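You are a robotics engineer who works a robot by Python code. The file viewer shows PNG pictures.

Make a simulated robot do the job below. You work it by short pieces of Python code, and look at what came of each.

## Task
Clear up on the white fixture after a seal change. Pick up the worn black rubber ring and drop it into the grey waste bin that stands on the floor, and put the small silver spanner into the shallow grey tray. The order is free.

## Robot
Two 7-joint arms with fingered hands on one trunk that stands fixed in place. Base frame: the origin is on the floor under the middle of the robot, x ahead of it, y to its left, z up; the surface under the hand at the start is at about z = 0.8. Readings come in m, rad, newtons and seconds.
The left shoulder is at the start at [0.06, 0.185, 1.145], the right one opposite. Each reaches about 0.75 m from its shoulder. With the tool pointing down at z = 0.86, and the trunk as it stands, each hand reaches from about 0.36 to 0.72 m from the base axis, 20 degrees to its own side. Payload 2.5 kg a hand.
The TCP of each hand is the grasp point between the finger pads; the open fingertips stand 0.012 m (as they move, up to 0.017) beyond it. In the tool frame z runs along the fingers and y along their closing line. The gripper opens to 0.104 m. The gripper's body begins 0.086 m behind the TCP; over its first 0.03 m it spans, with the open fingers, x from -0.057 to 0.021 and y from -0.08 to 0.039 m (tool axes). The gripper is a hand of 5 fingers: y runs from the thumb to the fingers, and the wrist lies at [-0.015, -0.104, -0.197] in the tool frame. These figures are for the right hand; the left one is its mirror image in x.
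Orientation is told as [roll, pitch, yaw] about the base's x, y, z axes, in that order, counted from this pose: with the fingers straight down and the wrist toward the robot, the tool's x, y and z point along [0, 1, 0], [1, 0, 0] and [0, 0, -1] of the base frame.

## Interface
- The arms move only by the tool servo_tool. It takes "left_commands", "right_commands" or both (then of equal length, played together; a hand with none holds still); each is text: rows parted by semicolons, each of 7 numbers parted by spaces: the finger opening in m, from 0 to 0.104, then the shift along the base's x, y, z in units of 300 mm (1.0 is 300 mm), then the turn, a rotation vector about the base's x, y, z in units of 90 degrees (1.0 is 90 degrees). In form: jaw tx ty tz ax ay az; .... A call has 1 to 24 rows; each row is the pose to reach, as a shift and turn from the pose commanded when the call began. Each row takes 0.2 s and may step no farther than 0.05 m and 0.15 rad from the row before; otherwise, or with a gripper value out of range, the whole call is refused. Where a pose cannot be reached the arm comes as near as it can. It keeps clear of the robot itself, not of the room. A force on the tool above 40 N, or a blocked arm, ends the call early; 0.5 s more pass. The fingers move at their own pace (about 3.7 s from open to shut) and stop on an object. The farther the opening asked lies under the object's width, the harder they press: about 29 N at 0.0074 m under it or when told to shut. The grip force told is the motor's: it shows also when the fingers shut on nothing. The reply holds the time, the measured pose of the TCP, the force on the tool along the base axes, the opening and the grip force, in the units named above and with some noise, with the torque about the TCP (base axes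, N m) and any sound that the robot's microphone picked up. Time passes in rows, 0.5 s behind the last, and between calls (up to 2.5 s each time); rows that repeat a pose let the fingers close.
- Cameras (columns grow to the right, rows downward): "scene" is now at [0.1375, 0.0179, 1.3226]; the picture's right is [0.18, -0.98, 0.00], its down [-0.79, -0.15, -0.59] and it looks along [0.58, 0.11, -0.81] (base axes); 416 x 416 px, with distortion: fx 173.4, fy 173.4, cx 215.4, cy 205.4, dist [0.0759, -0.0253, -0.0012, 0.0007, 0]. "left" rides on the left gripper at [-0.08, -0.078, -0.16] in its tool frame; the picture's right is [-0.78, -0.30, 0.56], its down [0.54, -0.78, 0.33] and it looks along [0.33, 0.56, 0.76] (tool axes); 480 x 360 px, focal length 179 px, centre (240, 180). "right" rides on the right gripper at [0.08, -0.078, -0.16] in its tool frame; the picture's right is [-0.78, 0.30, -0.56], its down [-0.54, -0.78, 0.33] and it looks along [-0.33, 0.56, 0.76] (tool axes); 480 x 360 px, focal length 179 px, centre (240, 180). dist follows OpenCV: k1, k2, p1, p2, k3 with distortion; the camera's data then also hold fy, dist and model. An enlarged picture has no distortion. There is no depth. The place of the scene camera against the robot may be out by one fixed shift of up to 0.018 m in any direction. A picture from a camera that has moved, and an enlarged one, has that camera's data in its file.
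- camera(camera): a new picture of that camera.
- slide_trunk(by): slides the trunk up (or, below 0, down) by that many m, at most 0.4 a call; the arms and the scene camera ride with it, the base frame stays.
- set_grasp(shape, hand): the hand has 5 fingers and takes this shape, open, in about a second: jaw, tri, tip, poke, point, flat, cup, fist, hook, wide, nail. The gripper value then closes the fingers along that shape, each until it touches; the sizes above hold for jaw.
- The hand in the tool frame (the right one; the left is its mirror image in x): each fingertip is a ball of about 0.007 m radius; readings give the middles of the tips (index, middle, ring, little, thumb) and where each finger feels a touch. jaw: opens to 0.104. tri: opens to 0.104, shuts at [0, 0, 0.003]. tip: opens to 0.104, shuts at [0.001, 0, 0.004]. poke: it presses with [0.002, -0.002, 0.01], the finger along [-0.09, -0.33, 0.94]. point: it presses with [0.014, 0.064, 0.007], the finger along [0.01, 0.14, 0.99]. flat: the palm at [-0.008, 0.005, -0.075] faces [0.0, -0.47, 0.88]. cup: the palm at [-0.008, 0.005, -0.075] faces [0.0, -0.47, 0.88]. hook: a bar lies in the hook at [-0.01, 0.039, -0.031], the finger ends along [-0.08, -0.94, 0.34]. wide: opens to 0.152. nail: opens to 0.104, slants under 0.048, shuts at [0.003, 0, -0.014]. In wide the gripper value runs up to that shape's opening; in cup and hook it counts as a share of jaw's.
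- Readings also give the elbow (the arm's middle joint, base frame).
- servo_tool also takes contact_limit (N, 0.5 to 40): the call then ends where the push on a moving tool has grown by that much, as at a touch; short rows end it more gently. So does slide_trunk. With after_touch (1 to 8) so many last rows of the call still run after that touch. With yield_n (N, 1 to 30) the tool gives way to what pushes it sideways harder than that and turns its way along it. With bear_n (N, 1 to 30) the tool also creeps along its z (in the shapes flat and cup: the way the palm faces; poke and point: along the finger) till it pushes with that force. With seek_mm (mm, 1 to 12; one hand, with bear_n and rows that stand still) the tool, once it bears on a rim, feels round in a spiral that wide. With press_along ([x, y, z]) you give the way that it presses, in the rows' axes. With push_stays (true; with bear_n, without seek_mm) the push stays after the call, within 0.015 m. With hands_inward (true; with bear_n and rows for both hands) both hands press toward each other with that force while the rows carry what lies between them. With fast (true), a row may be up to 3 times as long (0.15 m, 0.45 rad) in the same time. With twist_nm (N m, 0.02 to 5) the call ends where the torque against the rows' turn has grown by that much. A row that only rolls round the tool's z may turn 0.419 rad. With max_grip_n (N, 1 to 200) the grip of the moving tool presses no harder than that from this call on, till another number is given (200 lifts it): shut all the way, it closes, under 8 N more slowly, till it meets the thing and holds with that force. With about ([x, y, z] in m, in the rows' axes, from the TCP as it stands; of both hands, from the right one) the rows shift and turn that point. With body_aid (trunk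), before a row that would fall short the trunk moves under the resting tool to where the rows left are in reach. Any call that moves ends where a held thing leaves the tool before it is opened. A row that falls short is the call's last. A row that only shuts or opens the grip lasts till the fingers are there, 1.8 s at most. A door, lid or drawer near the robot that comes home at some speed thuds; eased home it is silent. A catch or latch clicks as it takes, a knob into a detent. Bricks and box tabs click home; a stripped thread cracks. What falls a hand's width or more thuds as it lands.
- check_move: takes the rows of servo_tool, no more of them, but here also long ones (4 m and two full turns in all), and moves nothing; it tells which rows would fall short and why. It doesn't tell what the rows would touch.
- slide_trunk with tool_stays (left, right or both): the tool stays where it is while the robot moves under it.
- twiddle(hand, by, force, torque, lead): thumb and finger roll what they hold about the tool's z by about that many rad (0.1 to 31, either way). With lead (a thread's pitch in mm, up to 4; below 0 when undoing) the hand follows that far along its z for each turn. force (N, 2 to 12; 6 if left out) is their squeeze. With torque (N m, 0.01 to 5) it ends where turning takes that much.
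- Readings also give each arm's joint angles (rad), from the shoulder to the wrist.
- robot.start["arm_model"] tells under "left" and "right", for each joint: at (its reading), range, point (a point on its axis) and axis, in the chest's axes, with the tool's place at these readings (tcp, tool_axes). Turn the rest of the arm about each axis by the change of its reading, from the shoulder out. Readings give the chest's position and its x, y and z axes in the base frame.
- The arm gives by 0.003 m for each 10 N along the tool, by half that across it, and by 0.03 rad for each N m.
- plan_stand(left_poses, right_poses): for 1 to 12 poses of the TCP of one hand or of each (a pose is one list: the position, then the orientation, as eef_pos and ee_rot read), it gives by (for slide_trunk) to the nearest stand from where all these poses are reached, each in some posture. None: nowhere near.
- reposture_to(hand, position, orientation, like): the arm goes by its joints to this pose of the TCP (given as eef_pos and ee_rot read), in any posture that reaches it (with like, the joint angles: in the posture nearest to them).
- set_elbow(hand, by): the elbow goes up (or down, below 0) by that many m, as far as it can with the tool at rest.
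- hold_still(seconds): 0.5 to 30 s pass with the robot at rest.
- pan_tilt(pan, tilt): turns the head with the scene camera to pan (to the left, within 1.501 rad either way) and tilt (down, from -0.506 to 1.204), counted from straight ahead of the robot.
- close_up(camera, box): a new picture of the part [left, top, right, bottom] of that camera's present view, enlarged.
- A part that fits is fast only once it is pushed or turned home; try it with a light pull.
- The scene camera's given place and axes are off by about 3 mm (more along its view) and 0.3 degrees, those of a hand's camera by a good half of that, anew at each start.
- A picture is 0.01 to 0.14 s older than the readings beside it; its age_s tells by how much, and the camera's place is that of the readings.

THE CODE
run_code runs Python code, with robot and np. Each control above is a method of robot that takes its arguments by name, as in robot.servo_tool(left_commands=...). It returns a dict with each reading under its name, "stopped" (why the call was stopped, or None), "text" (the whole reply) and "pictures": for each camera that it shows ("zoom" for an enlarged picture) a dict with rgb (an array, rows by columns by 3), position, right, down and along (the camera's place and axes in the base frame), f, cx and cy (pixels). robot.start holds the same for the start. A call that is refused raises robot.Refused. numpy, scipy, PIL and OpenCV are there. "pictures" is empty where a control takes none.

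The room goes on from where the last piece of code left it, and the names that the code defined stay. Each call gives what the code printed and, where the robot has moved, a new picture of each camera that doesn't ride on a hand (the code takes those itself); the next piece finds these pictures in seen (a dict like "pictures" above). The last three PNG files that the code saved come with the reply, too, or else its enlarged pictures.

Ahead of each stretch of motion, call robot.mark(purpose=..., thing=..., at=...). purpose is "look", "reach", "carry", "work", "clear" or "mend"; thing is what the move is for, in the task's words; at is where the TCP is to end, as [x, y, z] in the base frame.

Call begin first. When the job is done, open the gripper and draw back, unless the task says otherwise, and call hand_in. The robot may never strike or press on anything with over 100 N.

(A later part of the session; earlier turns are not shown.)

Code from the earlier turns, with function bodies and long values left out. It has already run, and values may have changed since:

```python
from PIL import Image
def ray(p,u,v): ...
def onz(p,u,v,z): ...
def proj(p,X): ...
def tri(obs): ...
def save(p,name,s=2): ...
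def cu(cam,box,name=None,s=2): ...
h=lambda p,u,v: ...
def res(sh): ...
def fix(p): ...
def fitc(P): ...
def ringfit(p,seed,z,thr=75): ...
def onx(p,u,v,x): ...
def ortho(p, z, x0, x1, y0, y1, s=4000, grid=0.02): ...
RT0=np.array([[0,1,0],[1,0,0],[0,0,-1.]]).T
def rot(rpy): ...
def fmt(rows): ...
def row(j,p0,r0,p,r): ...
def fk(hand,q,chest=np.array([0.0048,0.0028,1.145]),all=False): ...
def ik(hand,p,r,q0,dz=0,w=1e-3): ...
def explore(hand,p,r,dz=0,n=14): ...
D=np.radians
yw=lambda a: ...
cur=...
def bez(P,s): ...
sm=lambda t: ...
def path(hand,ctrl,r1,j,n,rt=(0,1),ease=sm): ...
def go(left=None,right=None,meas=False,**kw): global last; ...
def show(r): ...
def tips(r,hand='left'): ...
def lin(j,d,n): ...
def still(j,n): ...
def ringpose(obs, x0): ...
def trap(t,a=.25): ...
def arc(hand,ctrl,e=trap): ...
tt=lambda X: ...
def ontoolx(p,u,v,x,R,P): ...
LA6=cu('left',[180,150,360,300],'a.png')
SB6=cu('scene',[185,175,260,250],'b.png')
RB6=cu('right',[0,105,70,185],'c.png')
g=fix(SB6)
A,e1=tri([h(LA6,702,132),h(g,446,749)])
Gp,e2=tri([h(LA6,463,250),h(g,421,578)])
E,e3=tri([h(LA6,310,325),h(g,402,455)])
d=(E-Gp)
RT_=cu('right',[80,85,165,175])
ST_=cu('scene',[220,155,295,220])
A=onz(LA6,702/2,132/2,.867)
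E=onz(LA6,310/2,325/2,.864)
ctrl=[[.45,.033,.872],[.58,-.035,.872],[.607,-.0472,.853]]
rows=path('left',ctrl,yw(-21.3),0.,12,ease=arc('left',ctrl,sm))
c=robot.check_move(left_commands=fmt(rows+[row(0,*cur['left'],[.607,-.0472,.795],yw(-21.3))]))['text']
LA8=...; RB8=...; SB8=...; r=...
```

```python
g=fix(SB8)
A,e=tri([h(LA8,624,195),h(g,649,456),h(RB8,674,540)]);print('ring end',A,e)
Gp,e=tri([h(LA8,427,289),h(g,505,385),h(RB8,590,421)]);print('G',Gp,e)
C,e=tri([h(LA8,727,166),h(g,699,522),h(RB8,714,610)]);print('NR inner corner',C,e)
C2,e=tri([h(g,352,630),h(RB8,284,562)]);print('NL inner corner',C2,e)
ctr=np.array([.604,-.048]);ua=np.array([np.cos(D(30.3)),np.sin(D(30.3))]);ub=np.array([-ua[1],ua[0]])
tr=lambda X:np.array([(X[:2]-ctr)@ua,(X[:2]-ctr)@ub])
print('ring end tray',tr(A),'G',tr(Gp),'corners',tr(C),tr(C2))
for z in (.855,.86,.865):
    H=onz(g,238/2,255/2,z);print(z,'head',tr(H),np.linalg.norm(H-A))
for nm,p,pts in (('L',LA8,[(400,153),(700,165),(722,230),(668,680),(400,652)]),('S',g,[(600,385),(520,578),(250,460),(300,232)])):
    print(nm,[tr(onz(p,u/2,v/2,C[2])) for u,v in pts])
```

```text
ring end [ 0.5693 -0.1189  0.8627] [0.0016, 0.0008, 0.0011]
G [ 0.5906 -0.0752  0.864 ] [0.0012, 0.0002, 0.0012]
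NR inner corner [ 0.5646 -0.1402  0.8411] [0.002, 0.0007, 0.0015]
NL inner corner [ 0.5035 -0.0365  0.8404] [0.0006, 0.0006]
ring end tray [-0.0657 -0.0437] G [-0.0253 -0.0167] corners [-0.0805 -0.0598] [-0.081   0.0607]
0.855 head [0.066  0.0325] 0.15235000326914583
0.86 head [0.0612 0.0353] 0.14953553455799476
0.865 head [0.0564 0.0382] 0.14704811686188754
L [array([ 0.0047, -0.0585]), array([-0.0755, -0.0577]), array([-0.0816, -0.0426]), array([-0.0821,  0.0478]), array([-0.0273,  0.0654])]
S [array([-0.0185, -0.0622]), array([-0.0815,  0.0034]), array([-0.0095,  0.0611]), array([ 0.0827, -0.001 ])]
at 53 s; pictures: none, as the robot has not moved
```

```python
zs=[-.005,-.015,-.025,-.035,-.044,-.048,-.051,-.053,-.055,-.057]
rows=[[0,.0008*min(1,(i+1)/2)/.3,.0022*min(1,(i+1)/2)/.3,z/.3,0,0,0] for i,z in enumerate(zs)]
r=go(left=rows,contact_limit=2.5);show(r);print(tips(r))
LA9=cu('left',[170,130,390,310],'a.png')
SB9=cu('scene',[220,150,295,220],'b.png')
RB9=cu('right',[70,75,170,175],'c.png')
```

```text
stopped stopped in row 9 (left hand): the force on the tool changed by as much as was asked; the commanded pose now lies on the row's line, as far along as the tool got
clock: 56.1
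left_eef_pos: [0.6089, -0.046, 0.7998]
left_ee_rot: [-0.004, 0.005, -0.372]
left_ft_force: [0.5, 0.1, 0.6]
left_wrist_torque: [-0.01, -0.01, -0.03]
left_gripper_width: 0.0057
left_gripper_force: 5.8
left_shape: nail
left_fingertips: [[-0.0026, 0.0099, -0.0117], [0.0077, -0.0022, -0.0593], [0.0242, -0.0038, -0.0646], [0.0369, -0.0062, -0.0706], [-0.002, -0.0128, -0.0147]]
left_touch: [[-0.002, 0.0058, -0.0083], -, -, -, [-0.0004, -0.0071, -0.0073]]
left_joint angles: [1.121, -0.056, -1.152, 0.675, 0.728, -0.862, 0.387]
left_elbow: [0.3044, 0.1516, 1.0365]
left joints allow a turn about the tool's z of: [0.175, -0.524]
trunk travel left (down, up): [-0.7, 0.15]
chest position: [0.0052, -0.0029, 1.1448]
stopped in row 9 (left hand): the force on the tool changed by as much as was asked; the commanded pose now lies on the row's line, as far along as the tool got
[[ 0.6172 -0.052   0.8115]
 [ 0.61   -0.0379  0.8591]
 [ 0.6146 -0.022   0.8643]
 [ 0.617  -0.0092  0.8703]
 [ 0.5963 -0.0432  0.8146]]
at 56 s; pictures: scene, a.png, b.png, c.png
```

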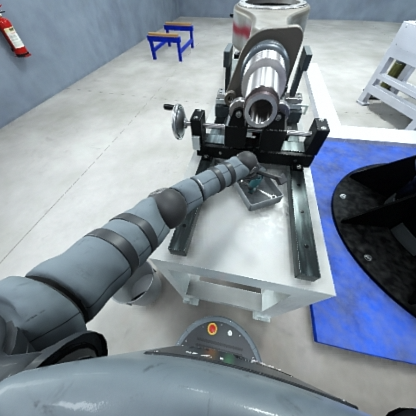

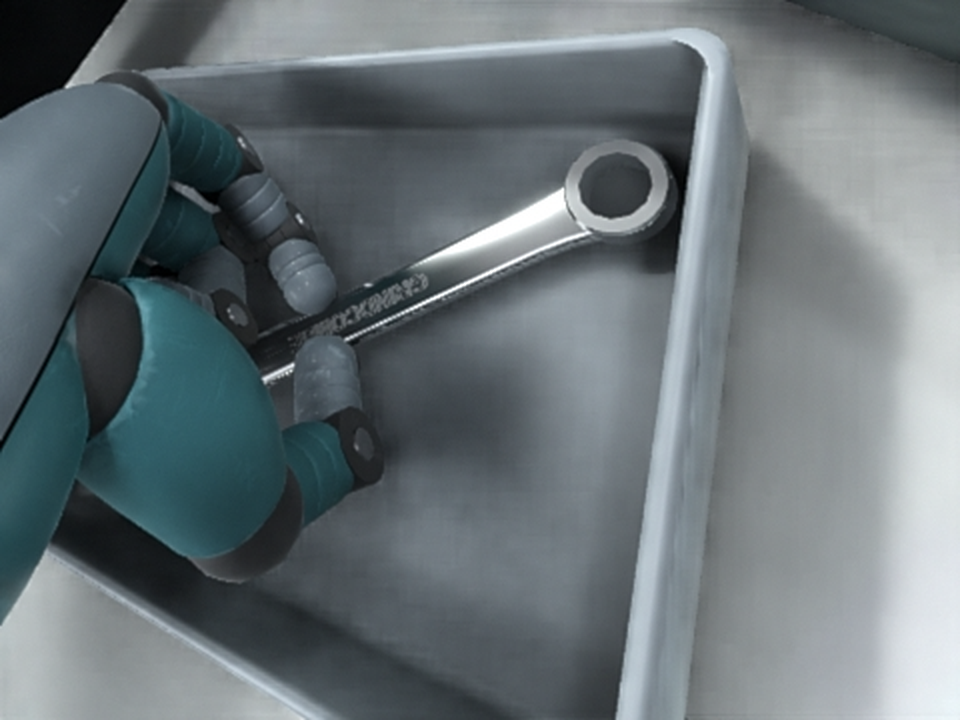

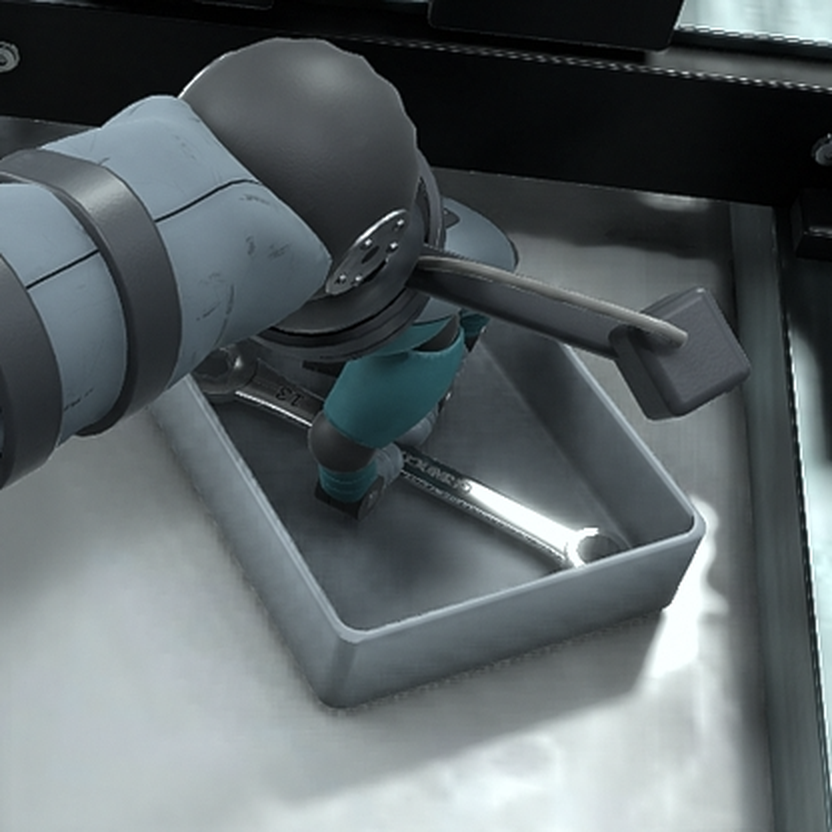

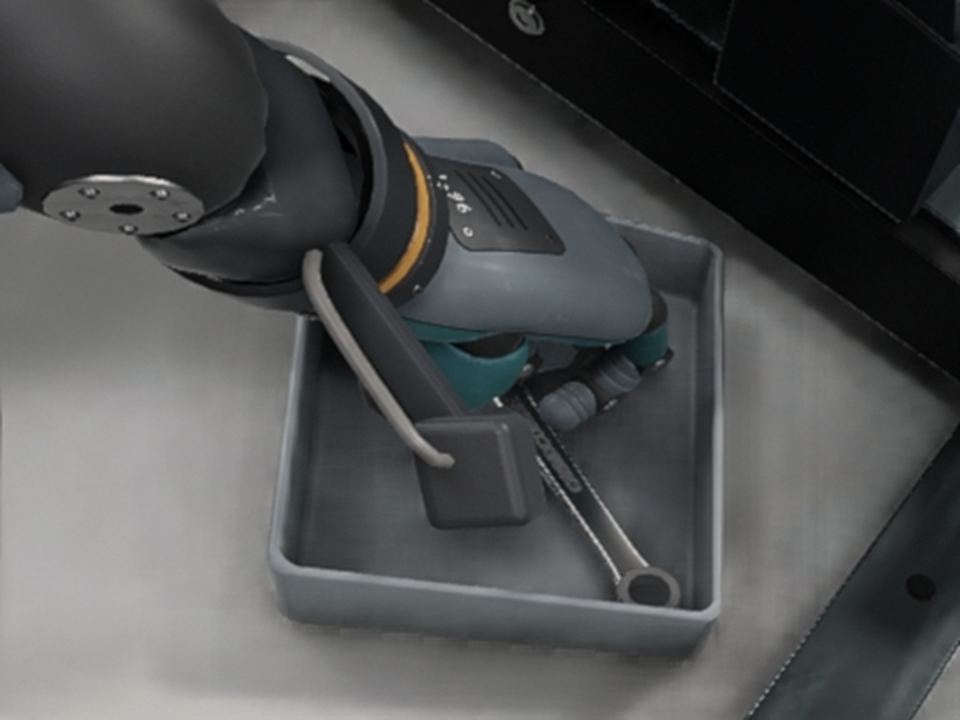

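```python
robot.mark(purpose='clear',thing='small silver spanner',at=[.43,.2,.99])
r=go(left=still(.022,2));show(r)
if r['left_gripper_width']>.019 and not r['stopped']:
    P=cur['left'][0]
    ctrl=[[P[0],P[1],.86],[P[0],P[1],.89],[.52,.0,.93],[.43,.2,.99]]
    rows=path('left',ctrl,yw(-15),lambda t:.022 if t<.36 else .104,17,rt=(.35,1),ease=arc('left',ctrl,sm))
    print(np.array([[w[0],*(P+np.array(w[1:4])*.3)] for w in rows[:9]]))
    r=go(left=rows);show(r)
SZ9=cu('scene',[170,140,330,300],'a.png')
RB10=cu('right',[80,85,165,175],'b.png')
LZ=robot.camera(camera='left')['pictures']['left'];save(LZ,'c.png')
```

```text
stopped None
clock: 57.9
left_eef_pos: [0.6088, -0.046, 0.7996]
left_ee_rot: [-0.004, 0.005, -0.372]
left_ft_force: [-0.6, 0.3, 0.6]
left_mean force: [0.08, 0.16, 0.22]
left_wrist_torque: [-0.04, 0.02, 0.01]
left_gripper_width: 0.0222
left_gripper_force: 0.0
left_shape: nail
left_fingertips: [[-0.0023, 0.0182, -0.0128], [0.0073, -0.0041, -0.0469], [0.0248, -0.0072, -0.0558], [0.0363, -0.0072, -0.0623], [-0.0023, -0.0185, -0.015]]
left_joint angles: [1.119, -0.056, -1.152, 0.677, 0.726, -0.862, 0.389]
left_elbow: [0.3044, 0.1516, 1.0365]
left joints allow a turn about the tool's z of: [0.175, -0.524]
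trunk travel left (down, up): [-0.7, 0.15]
chest position: [0.0052, -0.003, 1.1448]
[[ 0.022   0.6089 -0.046   0.8037]
 [ 0.022   0.6088 -0.0459  0.8148]
 [ 0.022   0.6078 -0.0454  0.832 ]
 [ 0.022   0.6031 -0.0423  0.8538]
 [ 0.022   0.5912 -0.0331  0.8759]
 [ 0.022   0.5737 -0.0174  0.8947]
 [ 0.104   0.5539  0.003   0.9107]
 [ 0.104   0.5337  0.0265  0.9246]
 [ 0.104   0.5142  0.0521  0.9371]]
stopped None
clock: 62.4
left_eef_pos: [0.4317, 0.2022, 0.9904]
left_ee_rot: [-0.001, 0.0, -0.262]
left_ft_force: [1.0, -0.9, -0.4]
left_wrist_torque: [-0.01, -0.01, 0.0]
left_gripper_width: 0.0989
left_gripper_force: 0.0
left_shape: nail
left_fingertips: [[0.0001, 0.0588, 0.0018], [0.0073, -0.0041, -0.0469], [0.0248, -0.0072, -0.0558], [0.0359, -0.008, -0.0622], [-0.0007, -0.0591, 0.002]]
left_joint angles: [1.08, 1.15, -0.808, 2.173, 1.182, -1.415, 0.644]
left_elbow: [0.1741, 0.427, 1.0986]
left joints allow a turn about the tool's z of: [3.316, -2.618]
trunk travel left (down, up): [-0.7, 0.15]
chest position: [0.0037, 0.0009, 1.1442]
at 62 s; pictures: scene, a.png, b.png, c.png
```

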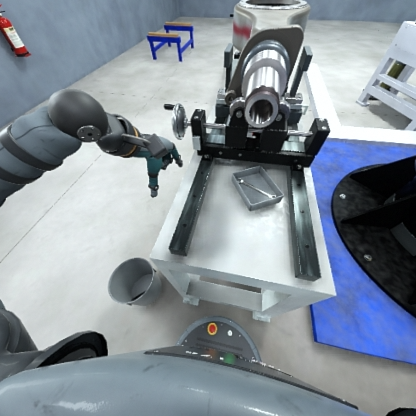

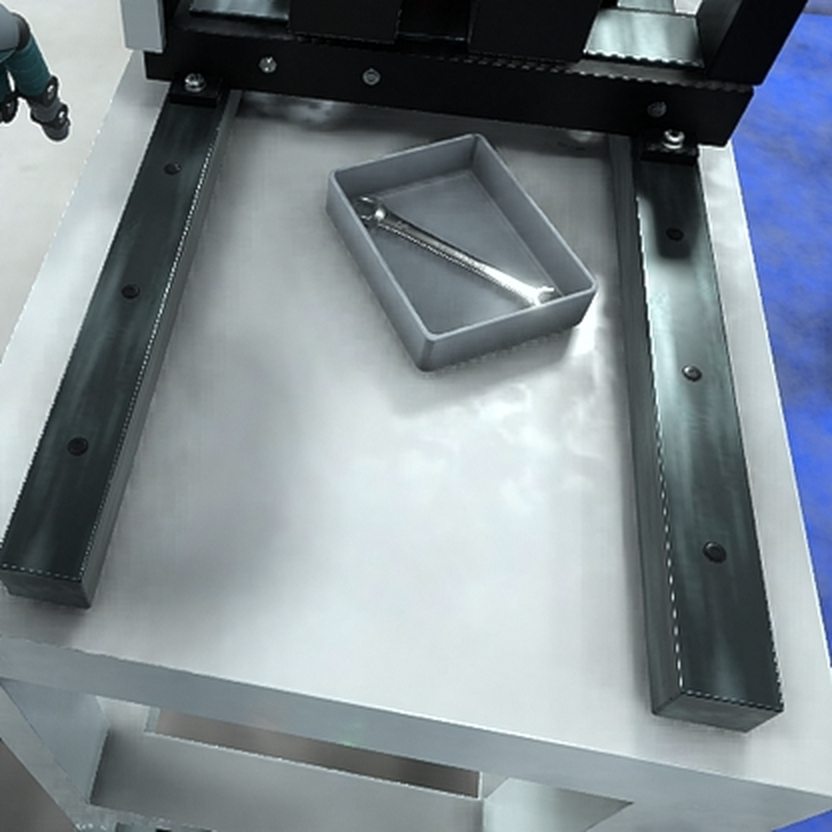

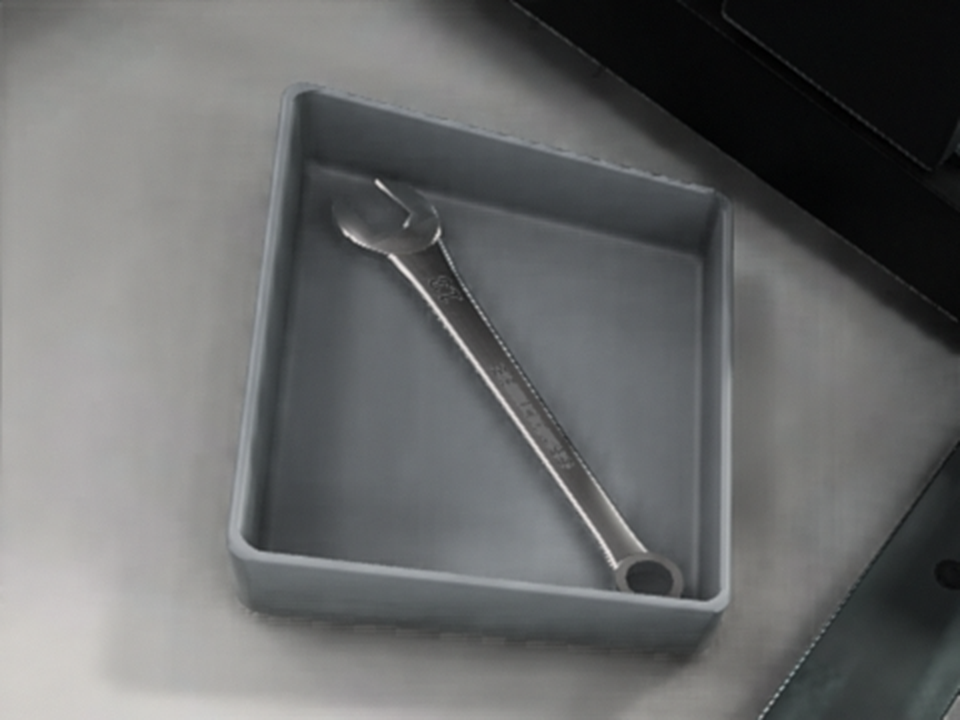

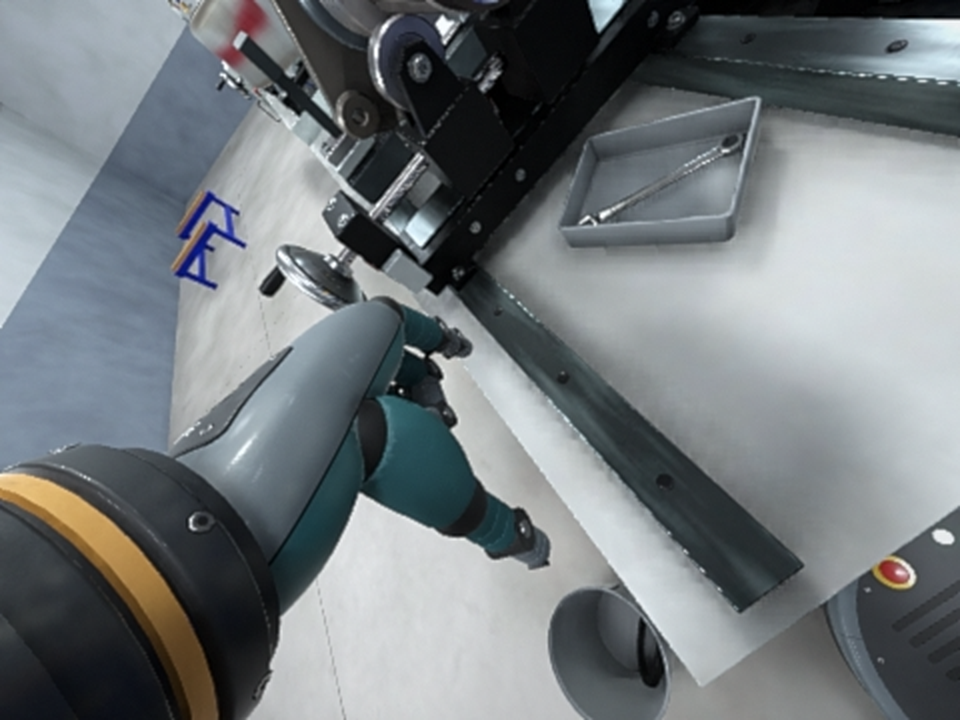

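Request:
hand_in()

```text
Handed in.
```

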